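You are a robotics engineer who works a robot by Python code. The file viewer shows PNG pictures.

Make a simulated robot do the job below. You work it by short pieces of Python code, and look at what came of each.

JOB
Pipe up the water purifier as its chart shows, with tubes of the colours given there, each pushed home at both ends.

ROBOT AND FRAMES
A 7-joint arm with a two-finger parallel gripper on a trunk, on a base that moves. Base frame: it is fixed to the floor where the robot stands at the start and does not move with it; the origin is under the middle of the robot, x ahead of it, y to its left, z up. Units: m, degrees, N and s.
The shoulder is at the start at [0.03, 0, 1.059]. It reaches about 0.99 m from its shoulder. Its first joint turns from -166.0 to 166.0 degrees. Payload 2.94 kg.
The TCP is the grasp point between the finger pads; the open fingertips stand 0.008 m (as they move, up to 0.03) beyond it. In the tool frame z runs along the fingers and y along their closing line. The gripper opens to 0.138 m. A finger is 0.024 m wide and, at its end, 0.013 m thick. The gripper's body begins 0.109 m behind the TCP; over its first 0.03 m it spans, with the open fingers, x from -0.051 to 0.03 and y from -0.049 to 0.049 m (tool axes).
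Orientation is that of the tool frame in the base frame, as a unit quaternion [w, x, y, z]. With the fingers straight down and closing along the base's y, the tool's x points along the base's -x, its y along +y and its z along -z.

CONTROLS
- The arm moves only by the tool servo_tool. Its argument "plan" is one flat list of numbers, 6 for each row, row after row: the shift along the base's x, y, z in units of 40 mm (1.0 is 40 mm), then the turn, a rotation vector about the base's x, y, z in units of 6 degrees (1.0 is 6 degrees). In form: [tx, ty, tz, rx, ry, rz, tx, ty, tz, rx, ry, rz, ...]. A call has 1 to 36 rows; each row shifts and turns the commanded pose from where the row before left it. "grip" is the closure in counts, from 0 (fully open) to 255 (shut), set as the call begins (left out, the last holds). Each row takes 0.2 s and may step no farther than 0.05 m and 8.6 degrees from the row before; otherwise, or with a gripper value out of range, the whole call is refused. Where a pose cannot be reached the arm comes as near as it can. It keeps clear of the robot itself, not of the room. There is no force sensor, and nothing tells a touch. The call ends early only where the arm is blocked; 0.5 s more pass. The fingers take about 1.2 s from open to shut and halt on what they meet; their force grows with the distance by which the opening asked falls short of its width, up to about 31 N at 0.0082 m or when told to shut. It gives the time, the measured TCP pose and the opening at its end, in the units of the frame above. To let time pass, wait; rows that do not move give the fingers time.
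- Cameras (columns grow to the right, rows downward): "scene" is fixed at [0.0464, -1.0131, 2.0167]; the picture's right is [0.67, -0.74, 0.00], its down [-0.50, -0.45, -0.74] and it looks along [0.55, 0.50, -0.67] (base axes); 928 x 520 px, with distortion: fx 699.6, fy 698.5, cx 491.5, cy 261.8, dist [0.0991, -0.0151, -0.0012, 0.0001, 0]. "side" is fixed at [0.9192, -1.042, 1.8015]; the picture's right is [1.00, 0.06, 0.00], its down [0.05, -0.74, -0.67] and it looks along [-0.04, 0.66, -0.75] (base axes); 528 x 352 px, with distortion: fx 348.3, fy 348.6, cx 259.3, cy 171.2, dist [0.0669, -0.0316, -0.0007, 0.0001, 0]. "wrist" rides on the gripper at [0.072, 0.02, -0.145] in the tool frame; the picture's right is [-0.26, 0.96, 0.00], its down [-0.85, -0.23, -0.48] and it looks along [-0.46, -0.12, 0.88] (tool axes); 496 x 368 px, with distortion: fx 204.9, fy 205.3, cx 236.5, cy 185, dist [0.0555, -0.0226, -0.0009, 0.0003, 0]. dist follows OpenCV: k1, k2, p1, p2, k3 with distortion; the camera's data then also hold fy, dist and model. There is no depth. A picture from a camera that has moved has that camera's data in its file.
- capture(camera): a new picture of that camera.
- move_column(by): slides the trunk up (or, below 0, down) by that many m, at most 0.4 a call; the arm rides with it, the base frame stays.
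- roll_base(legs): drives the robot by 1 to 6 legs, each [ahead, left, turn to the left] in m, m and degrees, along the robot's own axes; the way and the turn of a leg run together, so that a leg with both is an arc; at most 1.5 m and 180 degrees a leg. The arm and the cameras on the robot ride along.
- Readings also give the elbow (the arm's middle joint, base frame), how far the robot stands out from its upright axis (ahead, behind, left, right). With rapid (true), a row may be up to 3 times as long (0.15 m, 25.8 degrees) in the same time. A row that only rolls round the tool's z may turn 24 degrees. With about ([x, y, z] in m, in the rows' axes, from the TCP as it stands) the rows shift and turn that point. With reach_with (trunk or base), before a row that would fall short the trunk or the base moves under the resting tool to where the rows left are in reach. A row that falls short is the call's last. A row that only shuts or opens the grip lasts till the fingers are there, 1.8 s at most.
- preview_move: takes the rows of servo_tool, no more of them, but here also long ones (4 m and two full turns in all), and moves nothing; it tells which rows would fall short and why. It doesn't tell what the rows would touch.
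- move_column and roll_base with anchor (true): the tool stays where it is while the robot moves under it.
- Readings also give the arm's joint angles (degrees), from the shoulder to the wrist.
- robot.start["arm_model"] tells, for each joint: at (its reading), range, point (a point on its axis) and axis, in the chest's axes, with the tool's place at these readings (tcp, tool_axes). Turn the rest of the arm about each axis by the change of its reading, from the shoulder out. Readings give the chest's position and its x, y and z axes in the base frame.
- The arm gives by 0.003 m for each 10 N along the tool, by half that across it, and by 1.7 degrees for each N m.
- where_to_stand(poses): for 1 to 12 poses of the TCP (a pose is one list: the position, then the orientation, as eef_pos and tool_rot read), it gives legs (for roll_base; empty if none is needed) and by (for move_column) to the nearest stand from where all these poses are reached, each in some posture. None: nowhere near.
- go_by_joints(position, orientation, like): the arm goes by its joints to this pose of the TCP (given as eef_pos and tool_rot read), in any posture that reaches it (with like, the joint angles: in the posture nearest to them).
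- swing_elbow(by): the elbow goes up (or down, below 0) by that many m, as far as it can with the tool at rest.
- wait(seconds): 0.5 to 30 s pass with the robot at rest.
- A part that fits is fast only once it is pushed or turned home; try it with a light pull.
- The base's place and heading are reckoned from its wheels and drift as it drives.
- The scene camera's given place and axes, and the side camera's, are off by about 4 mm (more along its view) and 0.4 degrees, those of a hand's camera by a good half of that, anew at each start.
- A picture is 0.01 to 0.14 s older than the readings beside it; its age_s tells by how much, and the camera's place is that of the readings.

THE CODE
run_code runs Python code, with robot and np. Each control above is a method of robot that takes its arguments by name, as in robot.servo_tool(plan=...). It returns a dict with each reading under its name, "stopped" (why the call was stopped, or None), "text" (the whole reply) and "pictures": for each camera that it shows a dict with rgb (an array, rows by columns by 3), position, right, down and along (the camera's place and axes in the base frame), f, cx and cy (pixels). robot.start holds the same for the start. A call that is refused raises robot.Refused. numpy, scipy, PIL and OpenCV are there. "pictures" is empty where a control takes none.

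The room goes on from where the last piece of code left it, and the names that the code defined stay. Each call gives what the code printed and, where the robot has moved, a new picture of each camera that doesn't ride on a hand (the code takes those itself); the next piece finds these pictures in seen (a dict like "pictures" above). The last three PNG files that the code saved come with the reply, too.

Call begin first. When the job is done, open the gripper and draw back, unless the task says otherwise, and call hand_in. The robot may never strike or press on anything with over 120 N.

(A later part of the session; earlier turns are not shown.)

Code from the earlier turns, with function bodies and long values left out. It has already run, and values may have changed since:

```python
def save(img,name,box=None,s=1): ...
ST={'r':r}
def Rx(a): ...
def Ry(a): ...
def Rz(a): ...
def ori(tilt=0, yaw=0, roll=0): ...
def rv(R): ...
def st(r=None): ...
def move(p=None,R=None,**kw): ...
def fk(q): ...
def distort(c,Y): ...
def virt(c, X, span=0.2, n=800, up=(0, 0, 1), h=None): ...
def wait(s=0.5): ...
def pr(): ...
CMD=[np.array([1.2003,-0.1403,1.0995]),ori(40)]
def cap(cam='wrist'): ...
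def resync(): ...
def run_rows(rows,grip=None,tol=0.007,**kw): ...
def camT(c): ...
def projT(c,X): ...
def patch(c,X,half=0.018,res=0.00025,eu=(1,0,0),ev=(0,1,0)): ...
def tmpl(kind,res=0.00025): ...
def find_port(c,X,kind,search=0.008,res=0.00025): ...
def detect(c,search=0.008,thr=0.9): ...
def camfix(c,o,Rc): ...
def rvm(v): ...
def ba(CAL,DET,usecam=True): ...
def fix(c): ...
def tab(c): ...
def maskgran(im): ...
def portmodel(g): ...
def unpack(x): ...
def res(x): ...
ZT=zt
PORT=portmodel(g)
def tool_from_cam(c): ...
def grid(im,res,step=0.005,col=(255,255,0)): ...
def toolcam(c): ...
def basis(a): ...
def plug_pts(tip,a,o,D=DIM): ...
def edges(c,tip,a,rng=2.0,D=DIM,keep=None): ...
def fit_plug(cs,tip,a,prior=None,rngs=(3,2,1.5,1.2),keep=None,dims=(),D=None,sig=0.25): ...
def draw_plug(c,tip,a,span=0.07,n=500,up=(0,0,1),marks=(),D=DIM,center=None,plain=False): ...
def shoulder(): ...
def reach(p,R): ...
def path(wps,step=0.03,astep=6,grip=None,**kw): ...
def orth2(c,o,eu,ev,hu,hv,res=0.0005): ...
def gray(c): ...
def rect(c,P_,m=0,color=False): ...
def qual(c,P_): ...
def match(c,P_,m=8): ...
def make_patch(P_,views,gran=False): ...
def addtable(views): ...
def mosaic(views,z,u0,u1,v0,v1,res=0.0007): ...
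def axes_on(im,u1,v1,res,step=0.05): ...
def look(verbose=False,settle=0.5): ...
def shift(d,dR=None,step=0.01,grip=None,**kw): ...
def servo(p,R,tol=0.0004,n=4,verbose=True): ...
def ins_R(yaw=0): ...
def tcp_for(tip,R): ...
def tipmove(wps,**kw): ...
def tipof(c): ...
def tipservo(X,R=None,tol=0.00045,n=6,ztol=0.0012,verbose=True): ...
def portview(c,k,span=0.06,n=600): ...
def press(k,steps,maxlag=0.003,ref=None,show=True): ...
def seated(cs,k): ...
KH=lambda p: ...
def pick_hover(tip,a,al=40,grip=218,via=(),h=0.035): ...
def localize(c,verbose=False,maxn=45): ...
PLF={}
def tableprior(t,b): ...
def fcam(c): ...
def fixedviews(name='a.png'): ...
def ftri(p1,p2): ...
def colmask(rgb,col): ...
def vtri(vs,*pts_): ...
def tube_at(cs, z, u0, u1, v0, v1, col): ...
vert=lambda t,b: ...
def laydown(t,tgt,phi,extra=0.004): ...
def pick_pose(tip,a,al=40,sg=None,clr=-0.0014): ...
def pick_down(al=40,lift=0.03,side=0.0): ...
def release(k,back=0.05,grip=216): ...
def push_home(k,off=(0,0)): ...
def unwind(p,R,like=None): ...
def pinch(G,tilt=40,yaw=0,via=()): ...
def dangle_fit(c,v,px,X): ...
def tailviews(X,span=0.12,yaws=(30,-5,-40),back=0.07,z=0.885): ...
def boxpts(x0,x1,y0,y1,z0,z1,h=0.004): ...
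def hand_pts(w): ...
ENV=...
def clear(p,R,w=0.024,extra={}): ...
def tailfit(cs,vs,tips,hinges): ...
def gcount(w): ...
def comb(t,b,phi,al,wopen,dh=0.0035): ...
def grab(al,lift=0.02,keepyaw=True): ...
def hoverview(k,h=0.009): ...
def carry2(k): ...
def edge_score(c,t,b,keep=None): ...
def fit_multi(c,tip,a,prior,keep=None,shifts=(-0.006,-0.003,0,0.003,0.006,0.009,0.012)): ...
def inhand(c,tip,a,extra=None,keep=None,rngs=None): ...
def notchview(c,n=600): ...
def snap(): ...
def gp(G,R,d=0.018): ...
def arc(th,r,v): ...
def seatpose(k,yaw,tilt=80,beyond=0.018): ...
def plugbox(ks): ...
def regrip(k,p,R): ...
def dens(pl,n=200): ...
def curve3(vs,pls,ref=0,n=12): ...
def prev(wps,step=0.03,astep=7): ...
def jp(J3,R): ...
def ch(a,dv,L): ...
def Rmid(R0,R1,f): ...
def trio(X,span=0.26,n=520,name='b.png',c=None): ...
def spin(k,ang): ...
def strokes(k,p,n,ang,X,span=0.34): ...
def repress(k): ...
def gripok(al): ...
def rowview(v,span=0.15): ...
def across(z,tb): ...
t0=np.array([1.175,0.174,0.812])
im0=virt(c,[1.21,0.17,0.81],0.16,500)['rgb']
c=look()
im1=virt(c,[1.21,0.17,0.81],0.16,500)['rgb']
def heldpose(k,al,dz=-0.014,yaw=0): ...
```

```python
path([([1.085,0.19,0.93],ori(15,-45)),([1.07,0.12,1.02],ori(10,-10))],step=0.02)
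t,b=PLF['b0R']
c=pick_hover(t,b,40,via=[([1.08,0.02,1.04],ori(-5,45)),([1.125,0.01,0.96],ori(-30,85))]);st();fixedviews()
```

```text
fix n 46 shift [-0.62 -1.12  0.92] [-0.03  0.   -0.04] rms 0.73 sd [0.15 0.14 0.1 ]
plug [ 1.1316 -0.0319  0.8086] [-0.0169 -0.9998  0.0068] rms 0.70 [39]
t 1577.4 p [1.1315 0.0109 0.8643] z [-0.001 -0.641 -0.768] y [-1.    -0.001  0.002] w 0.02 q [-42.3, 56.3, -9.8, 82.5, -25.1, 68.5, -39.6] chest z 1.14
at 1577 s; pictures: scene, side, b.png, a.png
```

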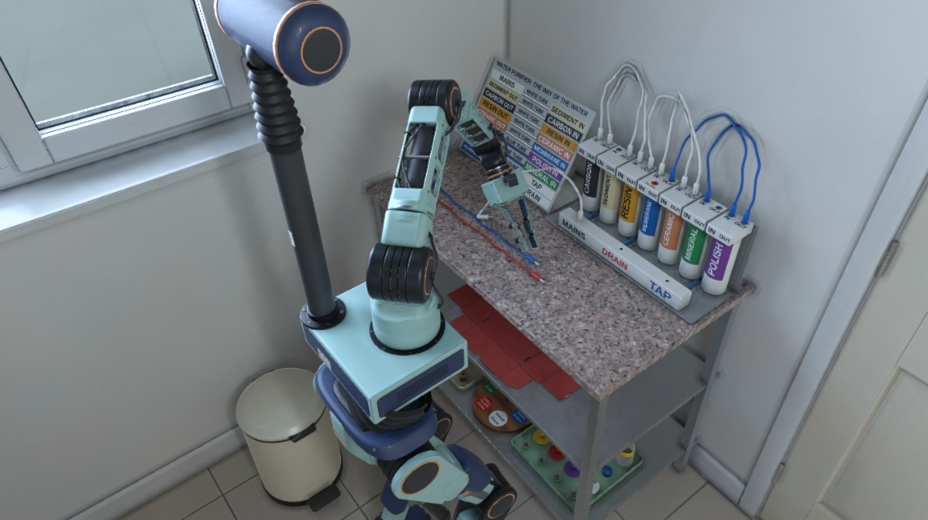

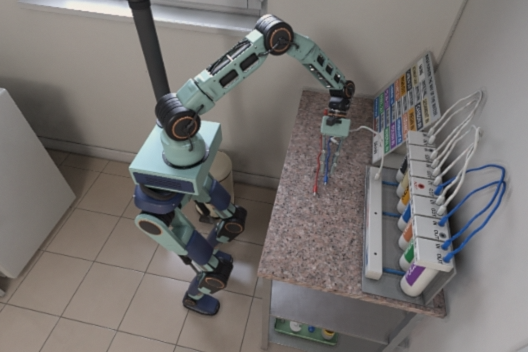

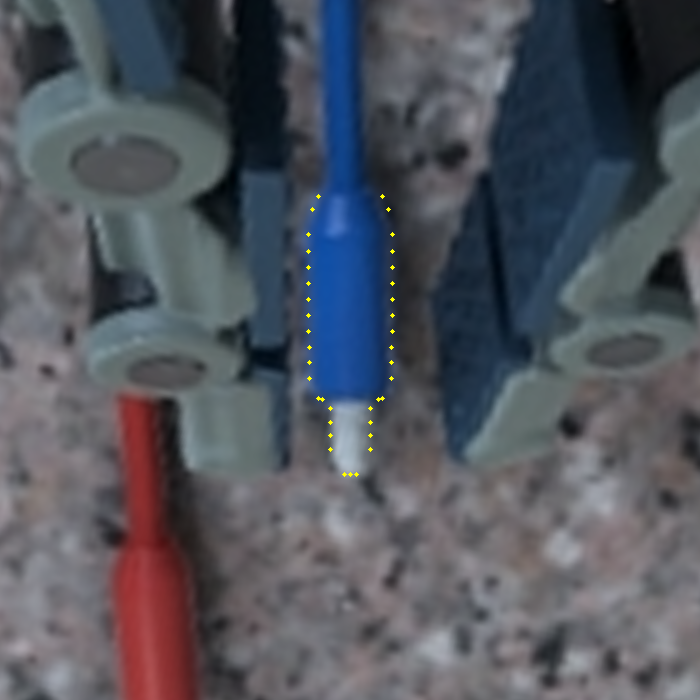

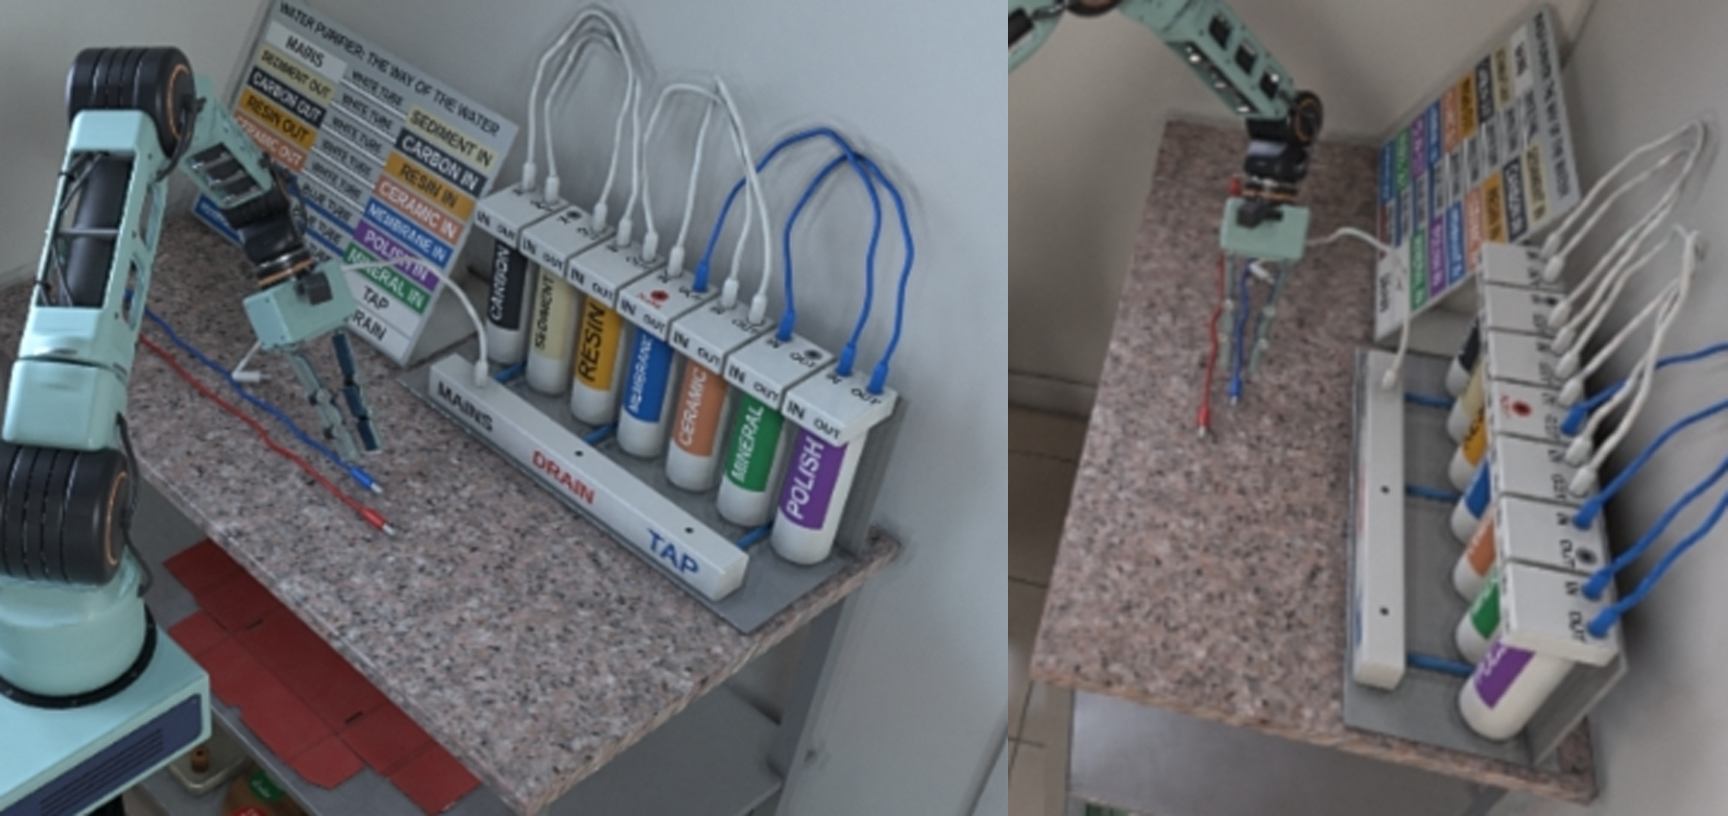

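```python
pick_down(40);assert gripok(40)
Ri=ins_R();Rl=Rx(-25)@Ri;R0=CMD[1].copy()
tipmove([([1.14,-0.20,0.88],Rmid(R0,Rl,0.05)),([1.145,-0.29,0.93],Rmid(R0,Rl,0.15)),([1.15,-0.32,1.02],Rmid(R0,Rl,0.5)),([1.16,-0.35,1.11],Rmid(R0,Rl,0.85)),([1.17,-0.37,1.145],Rl)],step=0.02,astep=5)
wait(1);fixedviews();st()
```

```text
moved [ 0.1  0.1 -0. ] rms 0.93
down [ 0.65 -0.27  0.07]
  scores [(22.3, -0.1), (21.7, 0.1), (21.2, -0.1), (19.1, 11.4), (16.7, 7.8)]
w 0.0137 tt [0.0196 0.0002 0.0438] alpha 39.7 [ 0.7695 -0.006   0.6387] rms 0.91 [25] tip beyond fingers 16.2
t 1594.1 p [ 1.1478 -0.3513  1.1847] z [ 0.771 -0.263 -0.58 ] y [ 0.002  0.911 -0.412] w 0.0137 q [-10.4, -9.6, -32.4, 130.1, -19.0, 3.7, -16.8] chest z 1.1394
at 1595 s; pictures: scene, side, b.png, a.png
```

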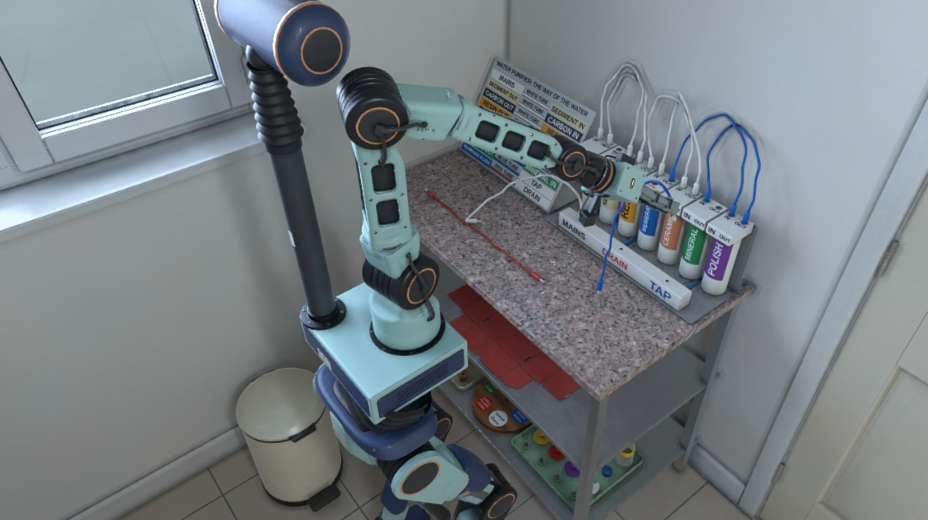

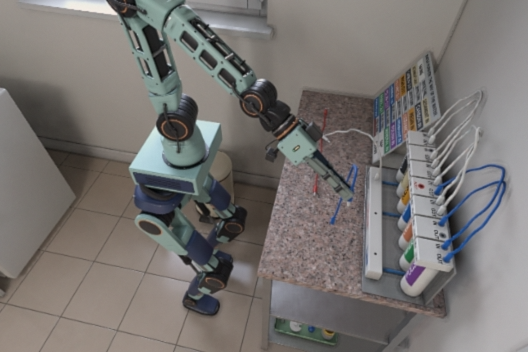

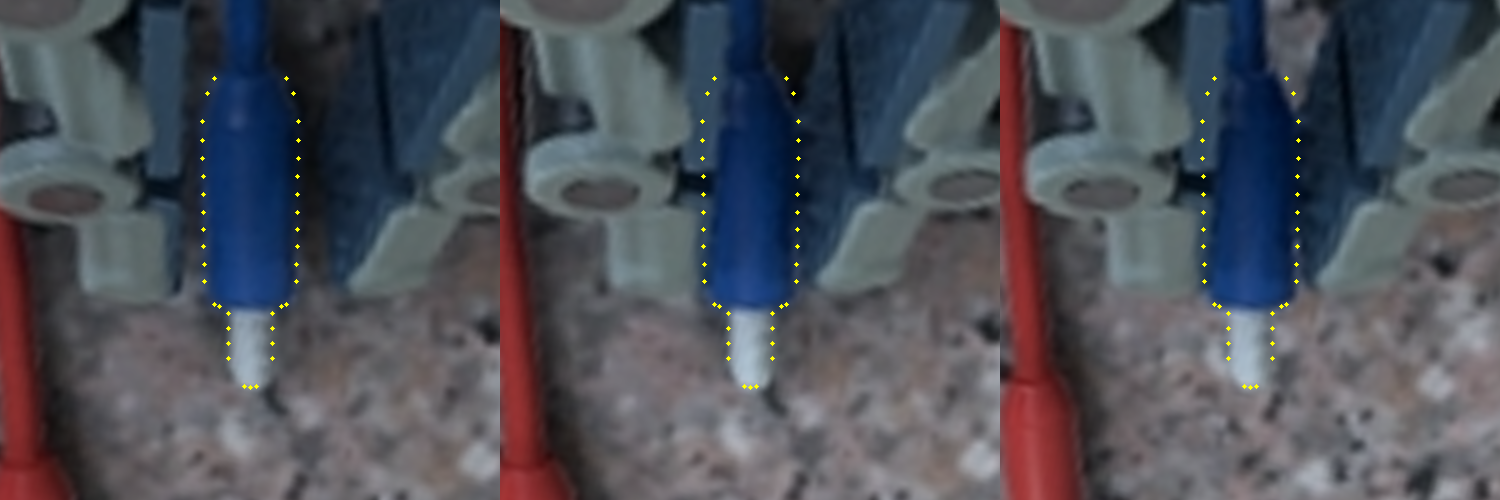

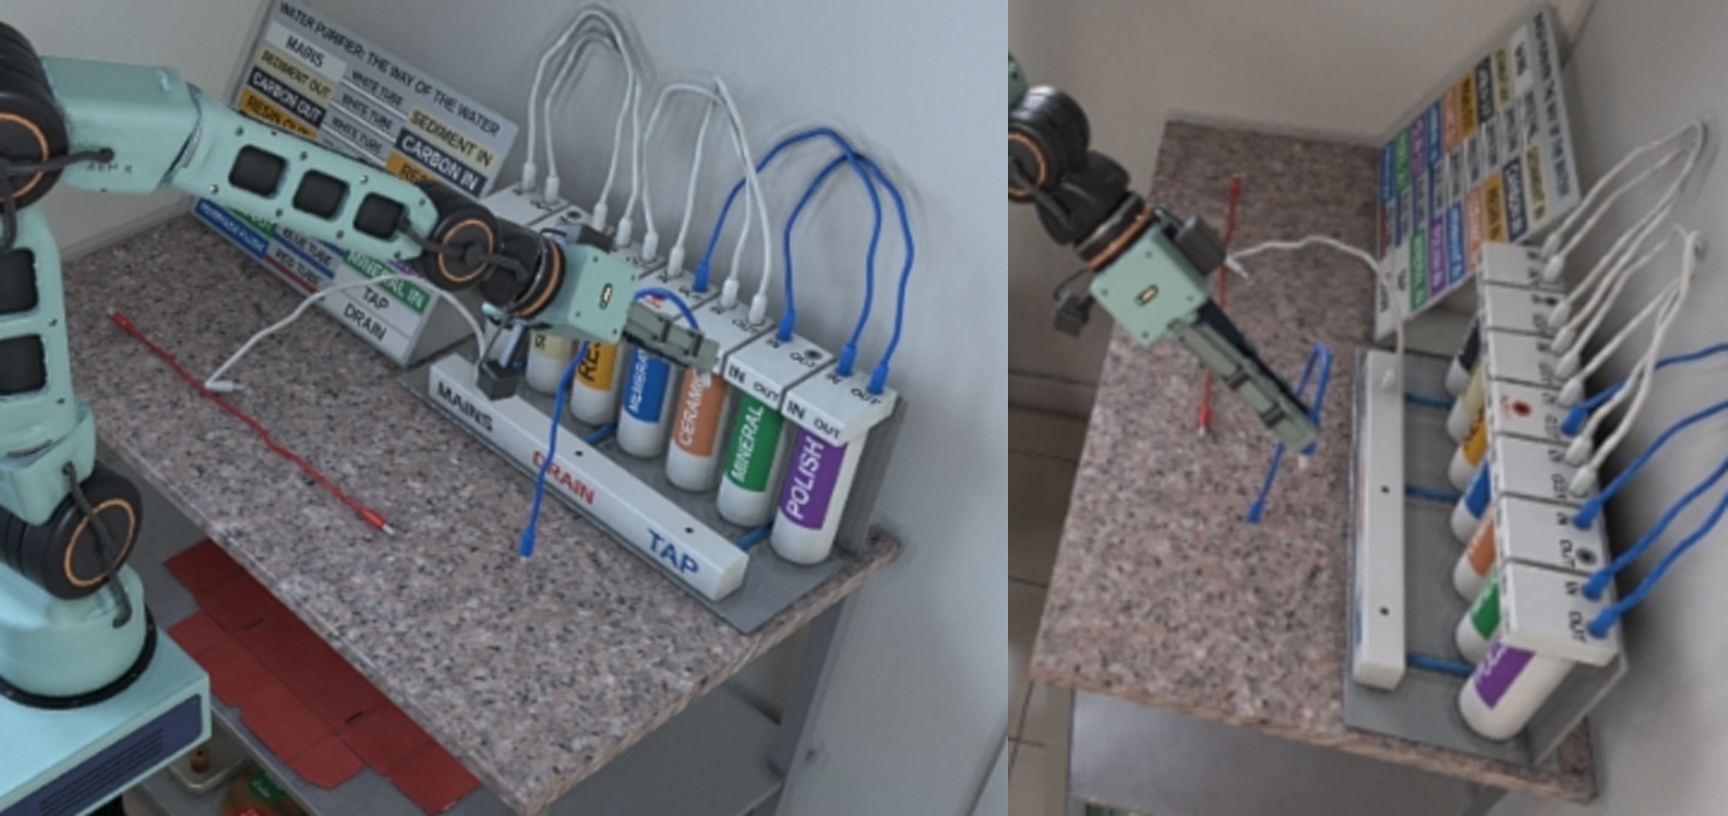

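```python
k=11;vp=PORT[k][1];print(ftri((526,560),(1252,526)))
tipmove([([1.172,vp-0.06,1.11],Rl),([1.23,vp-0.05,1.06],Rl),([1.29,vp-0.03,1.03],Rx(-15)@Ri),([1.35,vp-0.005,1.03],Ri)],step=0.015,astep=4)
c=look(True);t,b=tipof(c)
save(np.hstack([draw_plug(c,t,b,0.07,600),virt(c,PORT[k]+[0,0,0.04],0.25,600)['rgb']]),'b.png');fixedviews();st()
```

```text
(array([ 1.1666, -0.2123,  0.8239]), [0.0002, 0.0002])
fix n 12 shift [ 1.17  0.07 -0.45] [ 0.04 -0.   -0.03] rms 0.53 sd [0.18 0.22 0.18]
t 1603.8 p [ 1.3269 -0.3121  1.0725] z [ 0.771  0.004 -0.637] y [0.005 1.    0.012] w 0.0137 q [52.7, 32.7, 42.9, 104.2, -53.6, 3.9, 28.8] chest z 1.1399
at 1605 s; pictures: scene, side, b.png, a.png
```

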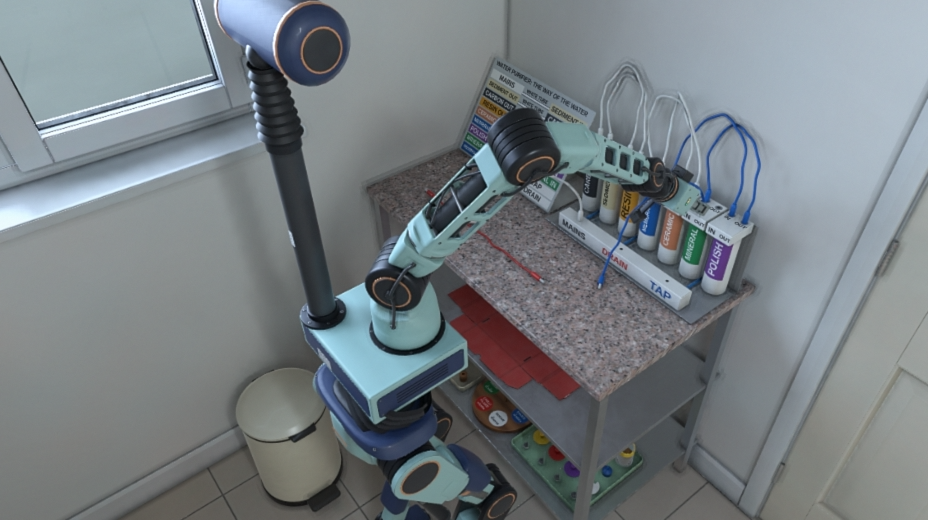

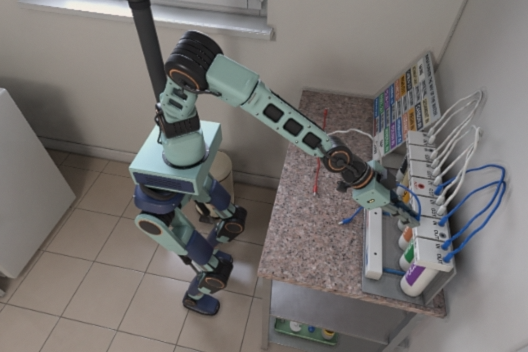

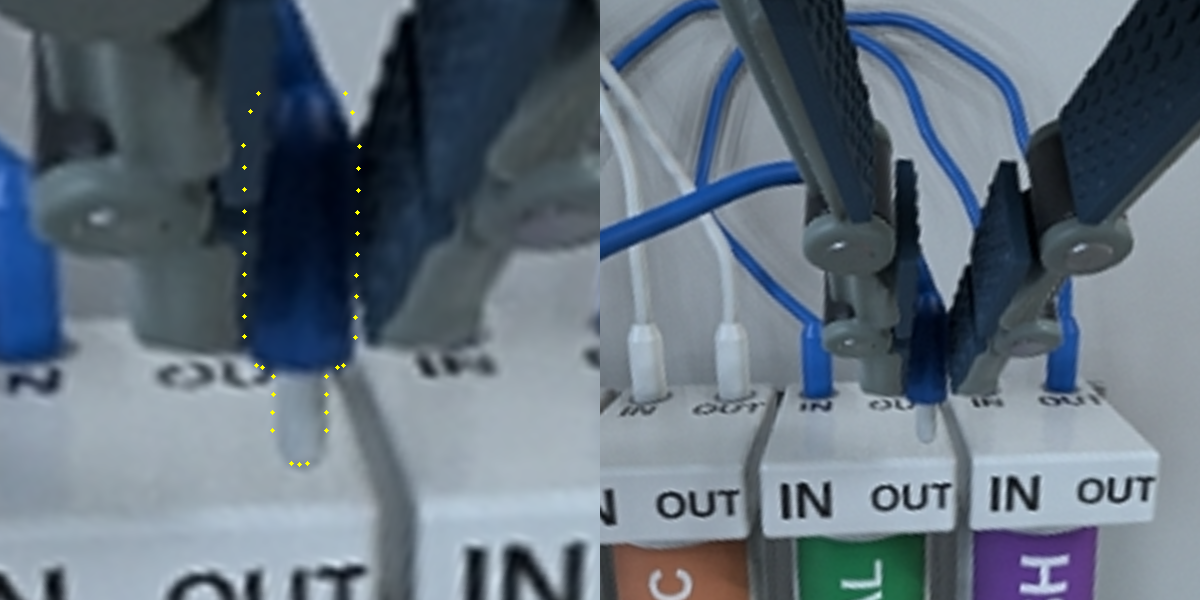

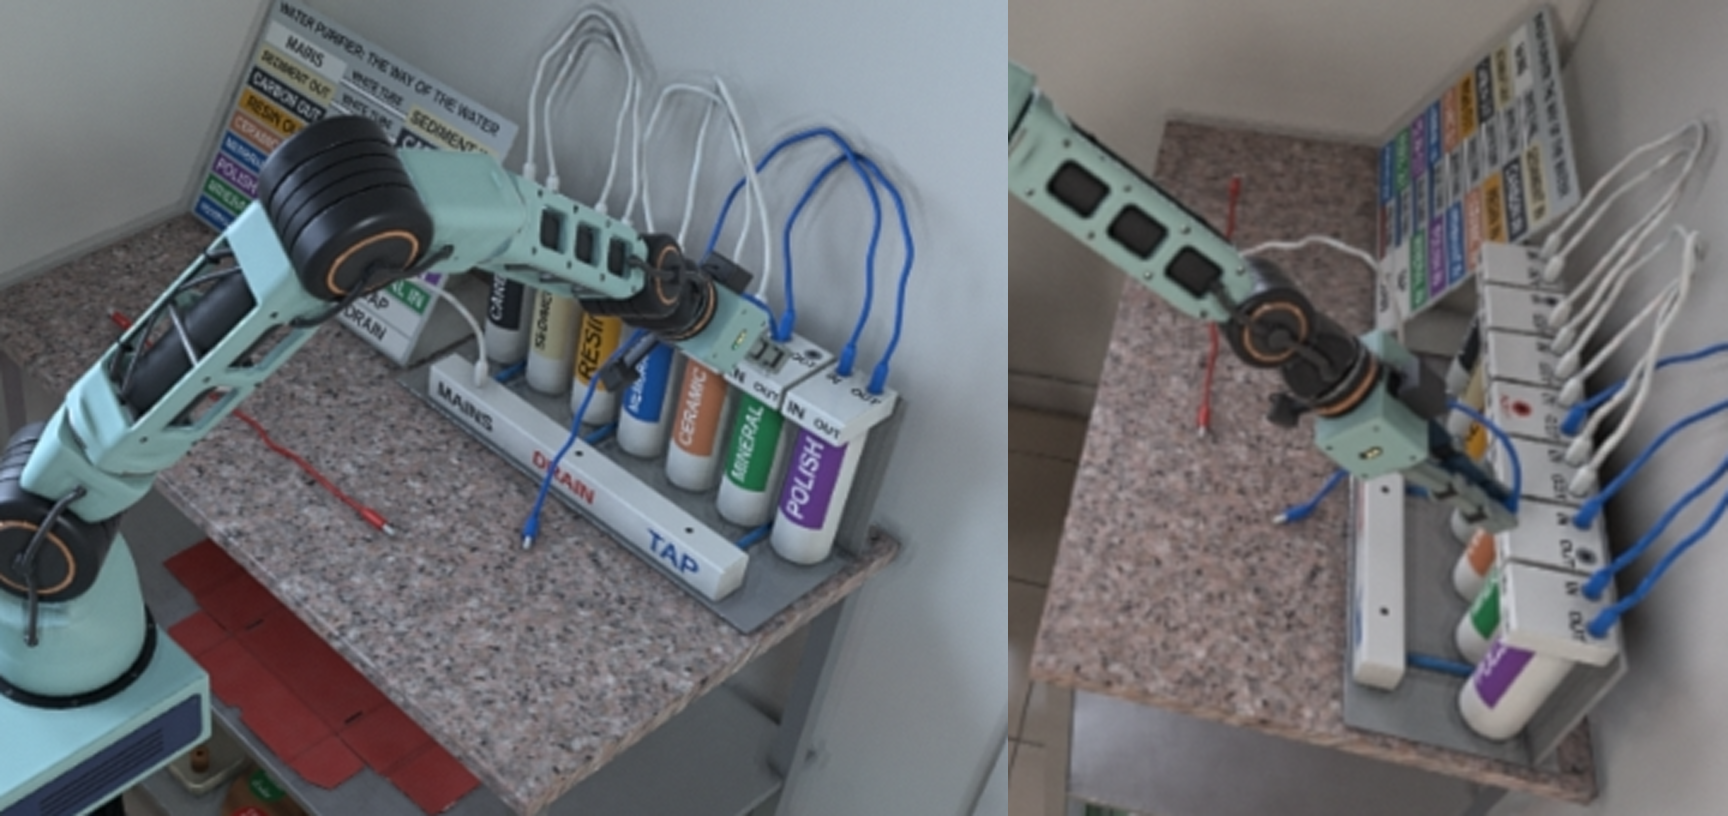

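```python
tipmove([([1.385,vp,1.03],Ri),(PORT[k]+[0,0,0.013],Ri)],step=0.012);hoverview(k)
```

```text
tip e [ 0.44 -1.83 -4.53] [-0.39 -0.02 -0.  ] n 6 [0.11 0.15 0.13]
 tip e [-0.55  0.07 -0.35] [-0.39  0.07  0.  ] n 14 [0.1  0.17 0.13]
t 1613.0 p [ 1.4065 -0.3095  1.0692] z [ 0.771  0.004 -0.637] y [0.005 1.    0.012] w 0.0137 q [46.1, 44.6, 45.0, 87.1, -56.7, 13.4, 27.4] chest z 1.1399
at 1614 s; pictures: scene, side, a.png, c.png
```

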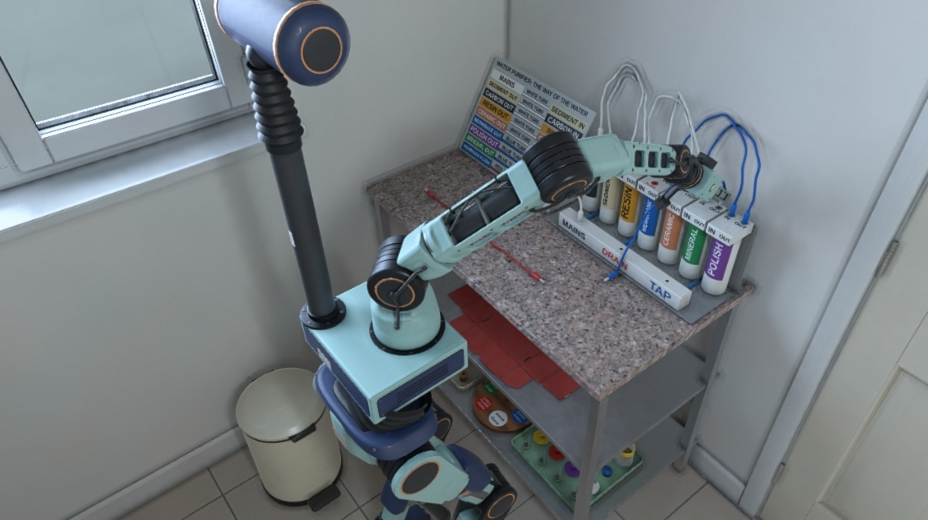

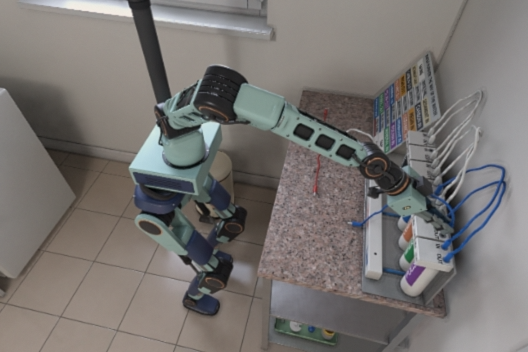

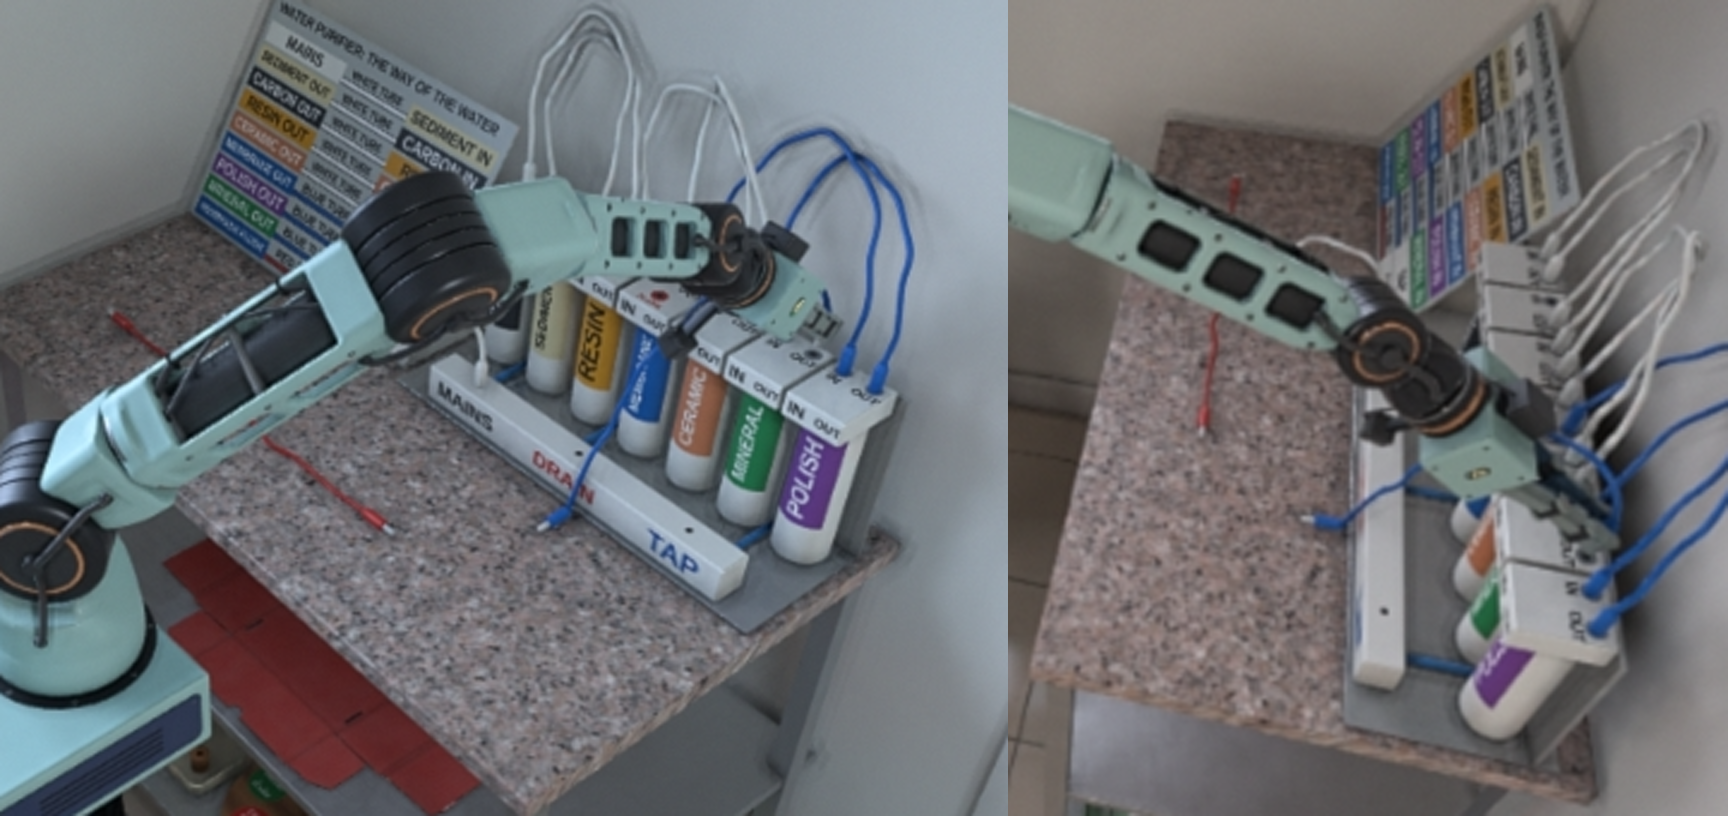

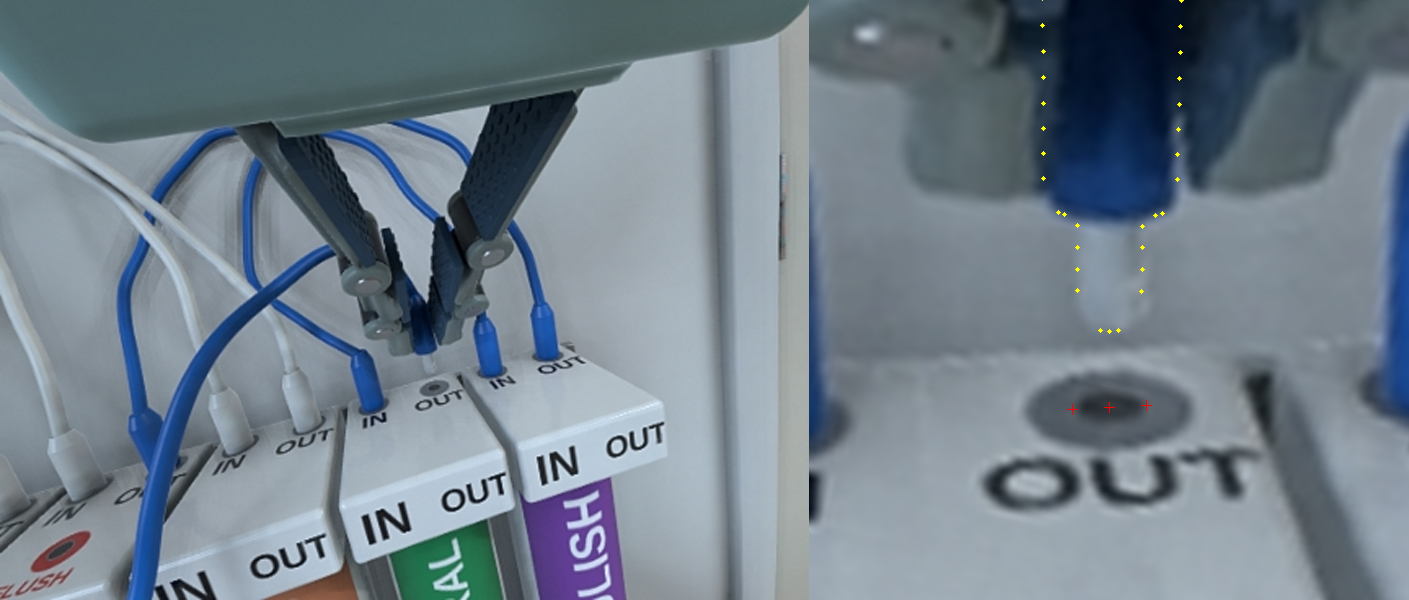

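```python
ok=push_home(11,(0,0.0004));print(ok);st()
```

```text
start [0.05 0.27 3.03] n 6 [0.11 0.16 0.12]
 depth/lag: -1.2/0.1(-0.1,0.3;11) 0.9/0.0(-0.8,0.8;11) 2.3/0.7(-0.6,0.4;11) 2.8/2.1(-0.5,0.5;11) 4.0/2.9(-0.4,0.4;6) 6.2/2.8(-0.5,0.4;12) 7.0/3.9(-0.5,0.4;12) 7.6/5.4(-0.5,0.4;12) 8.3/6.7(-0.4,0.4;11) 8.8/8.2(-0.3,0.3;11) 9.3/9.7(-0.2,0.3;9) 13.5/7.5(-0.0,0.3;9) 13.4/9.5(0.1,0.3;10) 13.4/0.0(-0.4,0.2;10) 13.5/-1.9(-0.5,0.2;8) 13.5/5.0(-0.4,0.2;9) 13.5/9.2(-0.1,0.2;9) 13.5/0.8(-0.3,0.2;10)
home 13.42, under the pull 13.49, at last 13.50, w 0.0137
True
t 1643.6 p [ 1.4056 -0.309   1.0462] z [ 0.771  0.002 -0.637] y [0.005 1.    0.01 ] w 0.0137 q [42.6, 44.3, 38.8, 88.5, -57.5, 8.7, 30.3] chest z 1.1395
at 1644 s; pictures: scene, side, c.png
```

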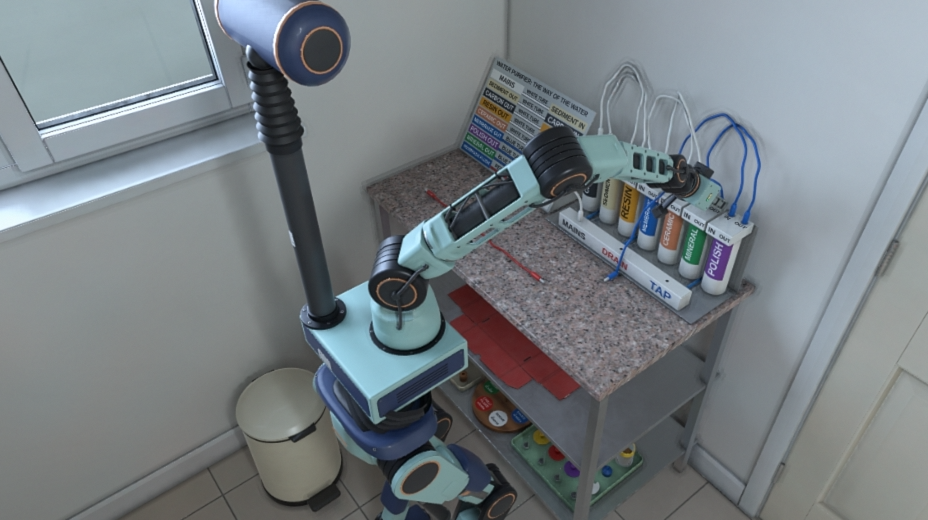

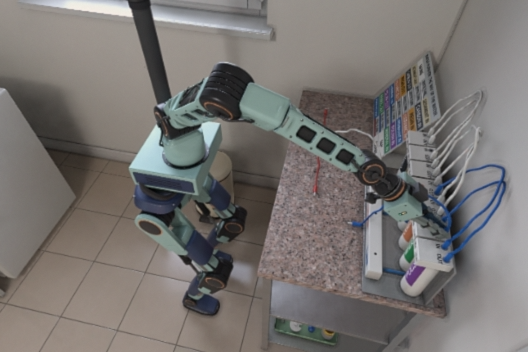

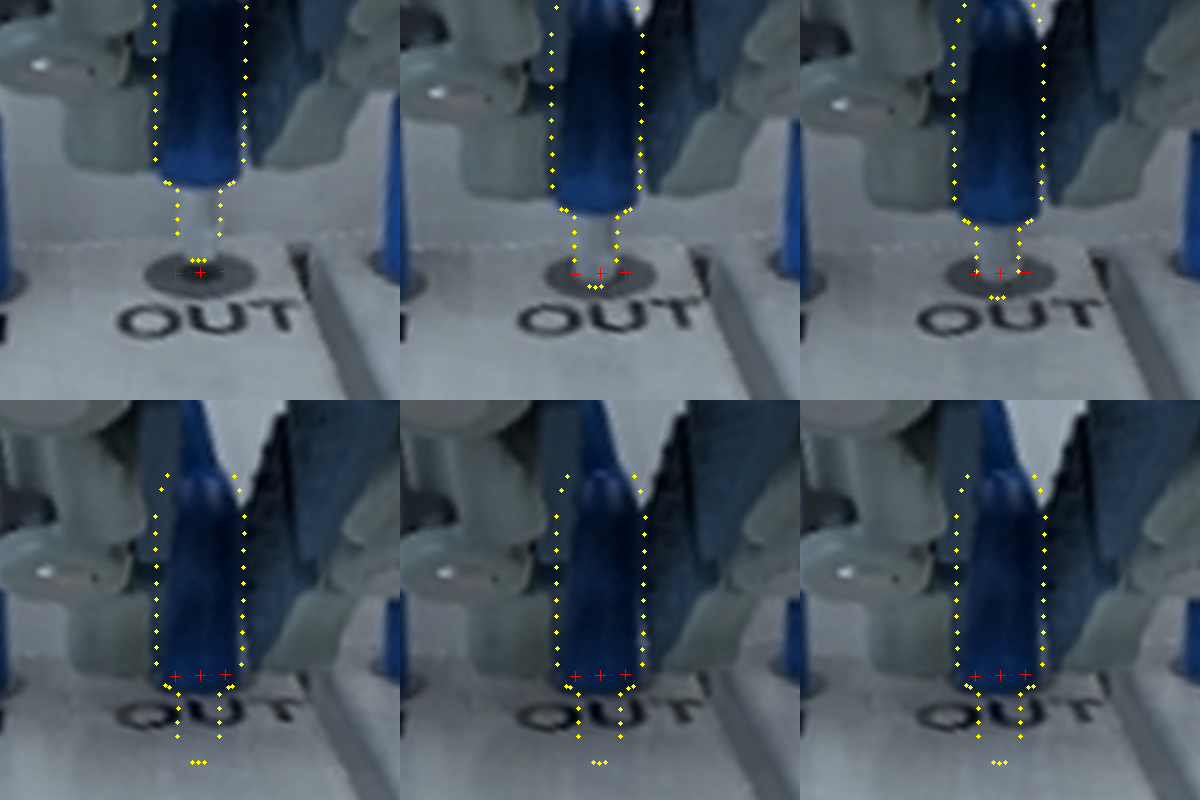

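```python
release(11);c=ST['c'];save(virt(c,PORT[11]+[-0.03,0.03,0.04],0.28,700)['rgb'],'c.png');fixedviews();st()
```

```text
fix n 15 shift [0.17 0.06 0.53] [-0.   -0.01  0.02] rms 0.63 sd [0.14 0.16 0.16]
seat 11 [  0.03   0.06 -15.09] [-0.6 -0.2] 0.31
t 1646.4 p [ 1.3679 -0.308   1.0787] z [ 0.771  0.002 -0.637] y [0.005 1.    0.01 ] w 0.0212 q [49.2, 37.9, 43.8, 96.0, -54.9, 8.9, 28.7] chest z 1.1395
at 1646 s; pictures: scene, side, b.png, c.png, a.png
```

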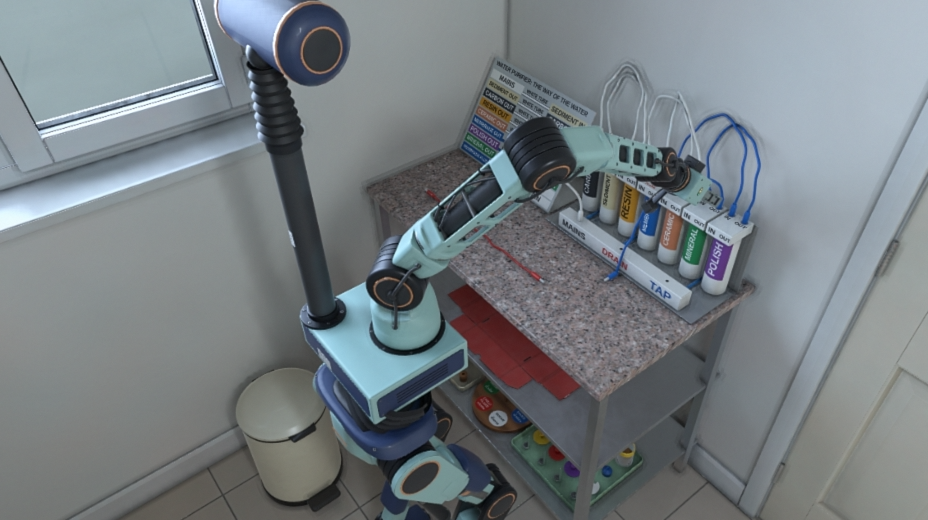

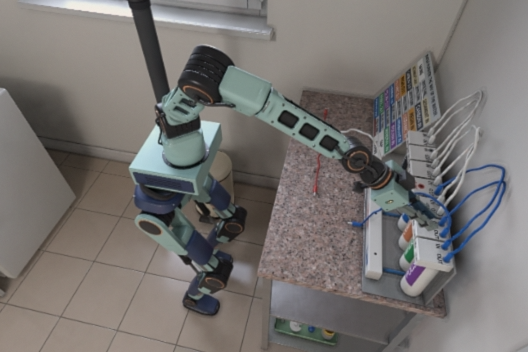

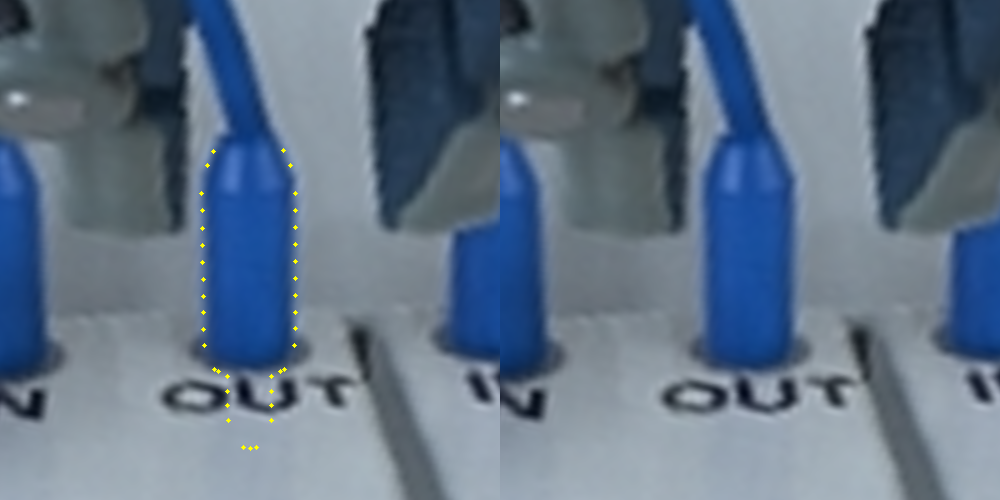

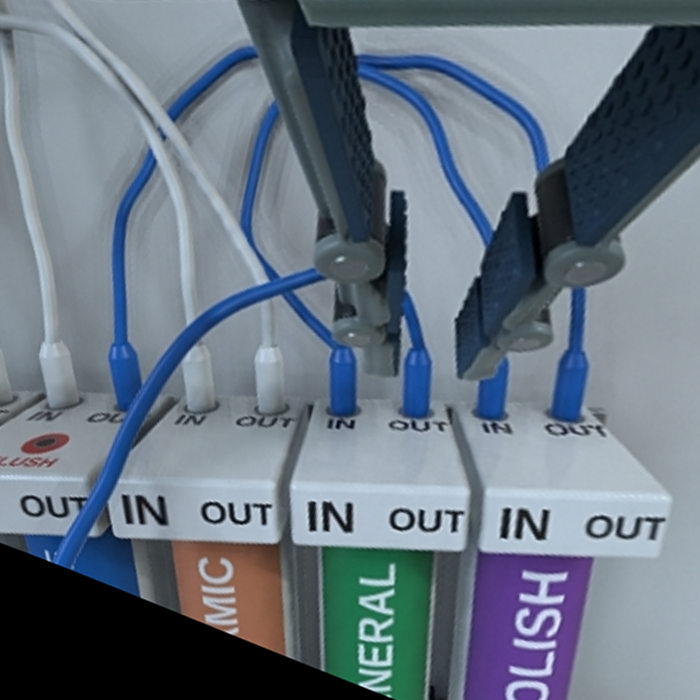

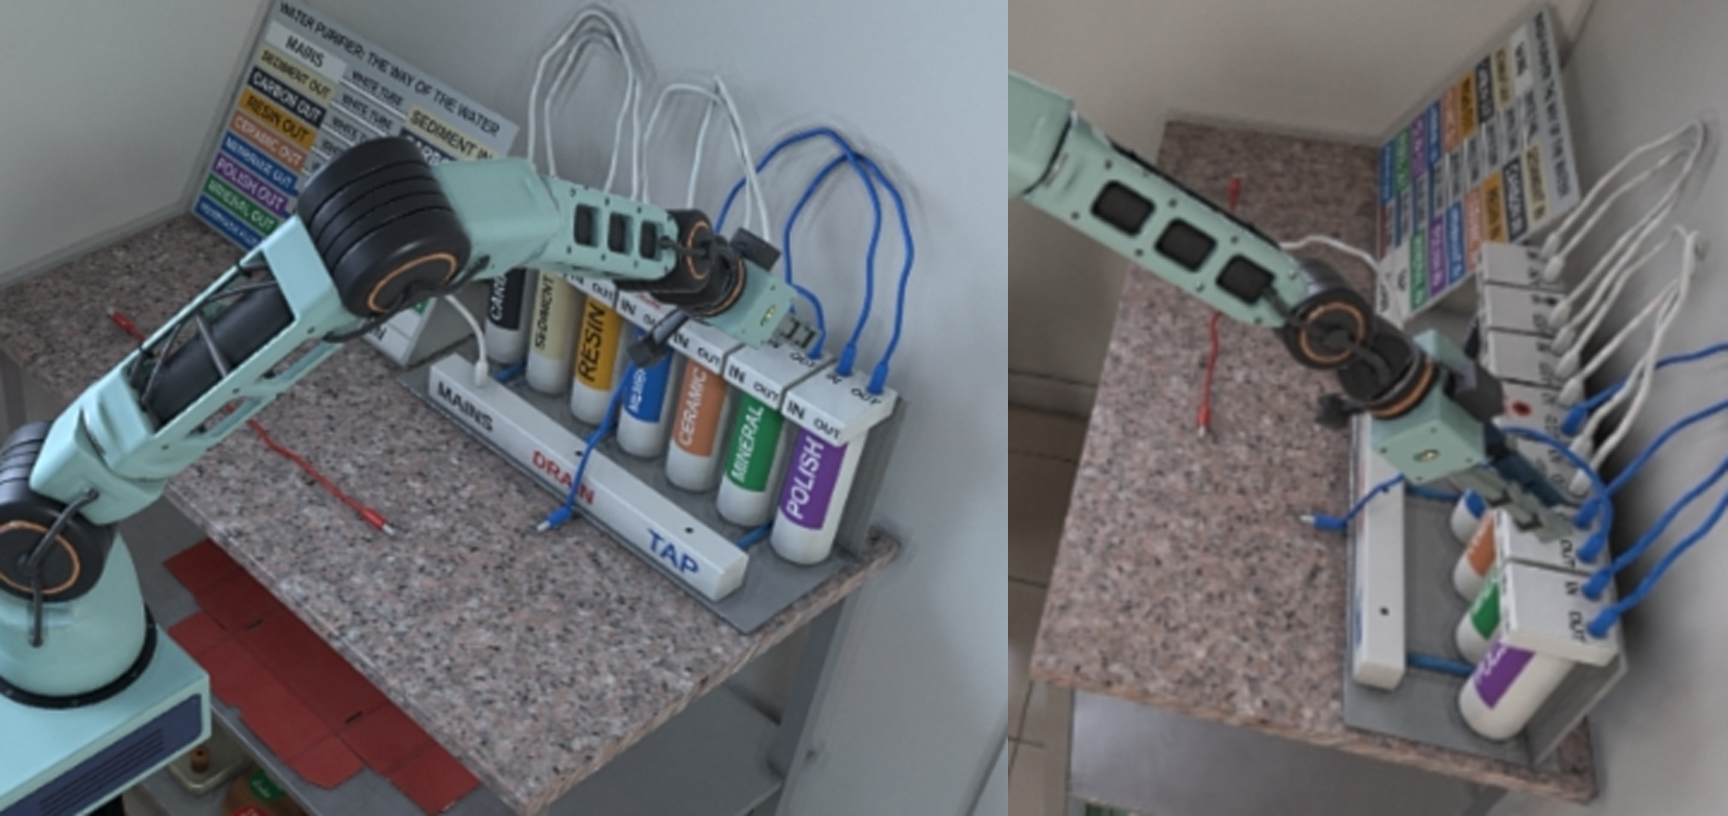

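```python
X,e=ftri((553,520),(1320,521));print(X,e)
path([([1.30,-0.33,1.125],ori(45,0)),([1.14,-0.30,1.13],ori(15,0))],step=0.025)
unwind([1.12,-0.25,1.10],ori(15,0))
X[2]=ZT+0.0066
move([1.14,X[1],0.95],ori(15,15),grip=100)
cs,vs=tailviews(X,span=0.14,back=0.085);st();fixedviews()
```

```text
[ 1.2412 -0.1791  0.8109] [0.0002, 0.0002]
t 1651.8 p [ 1.1217 -0.2501  1.1005] z [ 0.257  0.001 -0.966] y [-0.001  1.     0.001] w 0.0212 q [35.7, 6.0, 22.8, 111.9, 1.4, 48.0, -13.7] chest z 1.1396 
t 1659.4 p [ 1.1539 -0.1364  0.8843] z [ 0.199 -0.166 -0.966] y [0.645 0.764 0.001] w 0.0845 q [-27.8, 34.6, -24.3, 115.4, 5.9, 22.5, 44.0] chest z 1.1382
at 1659 s; pictures: scene, side, b.png, a.png
```

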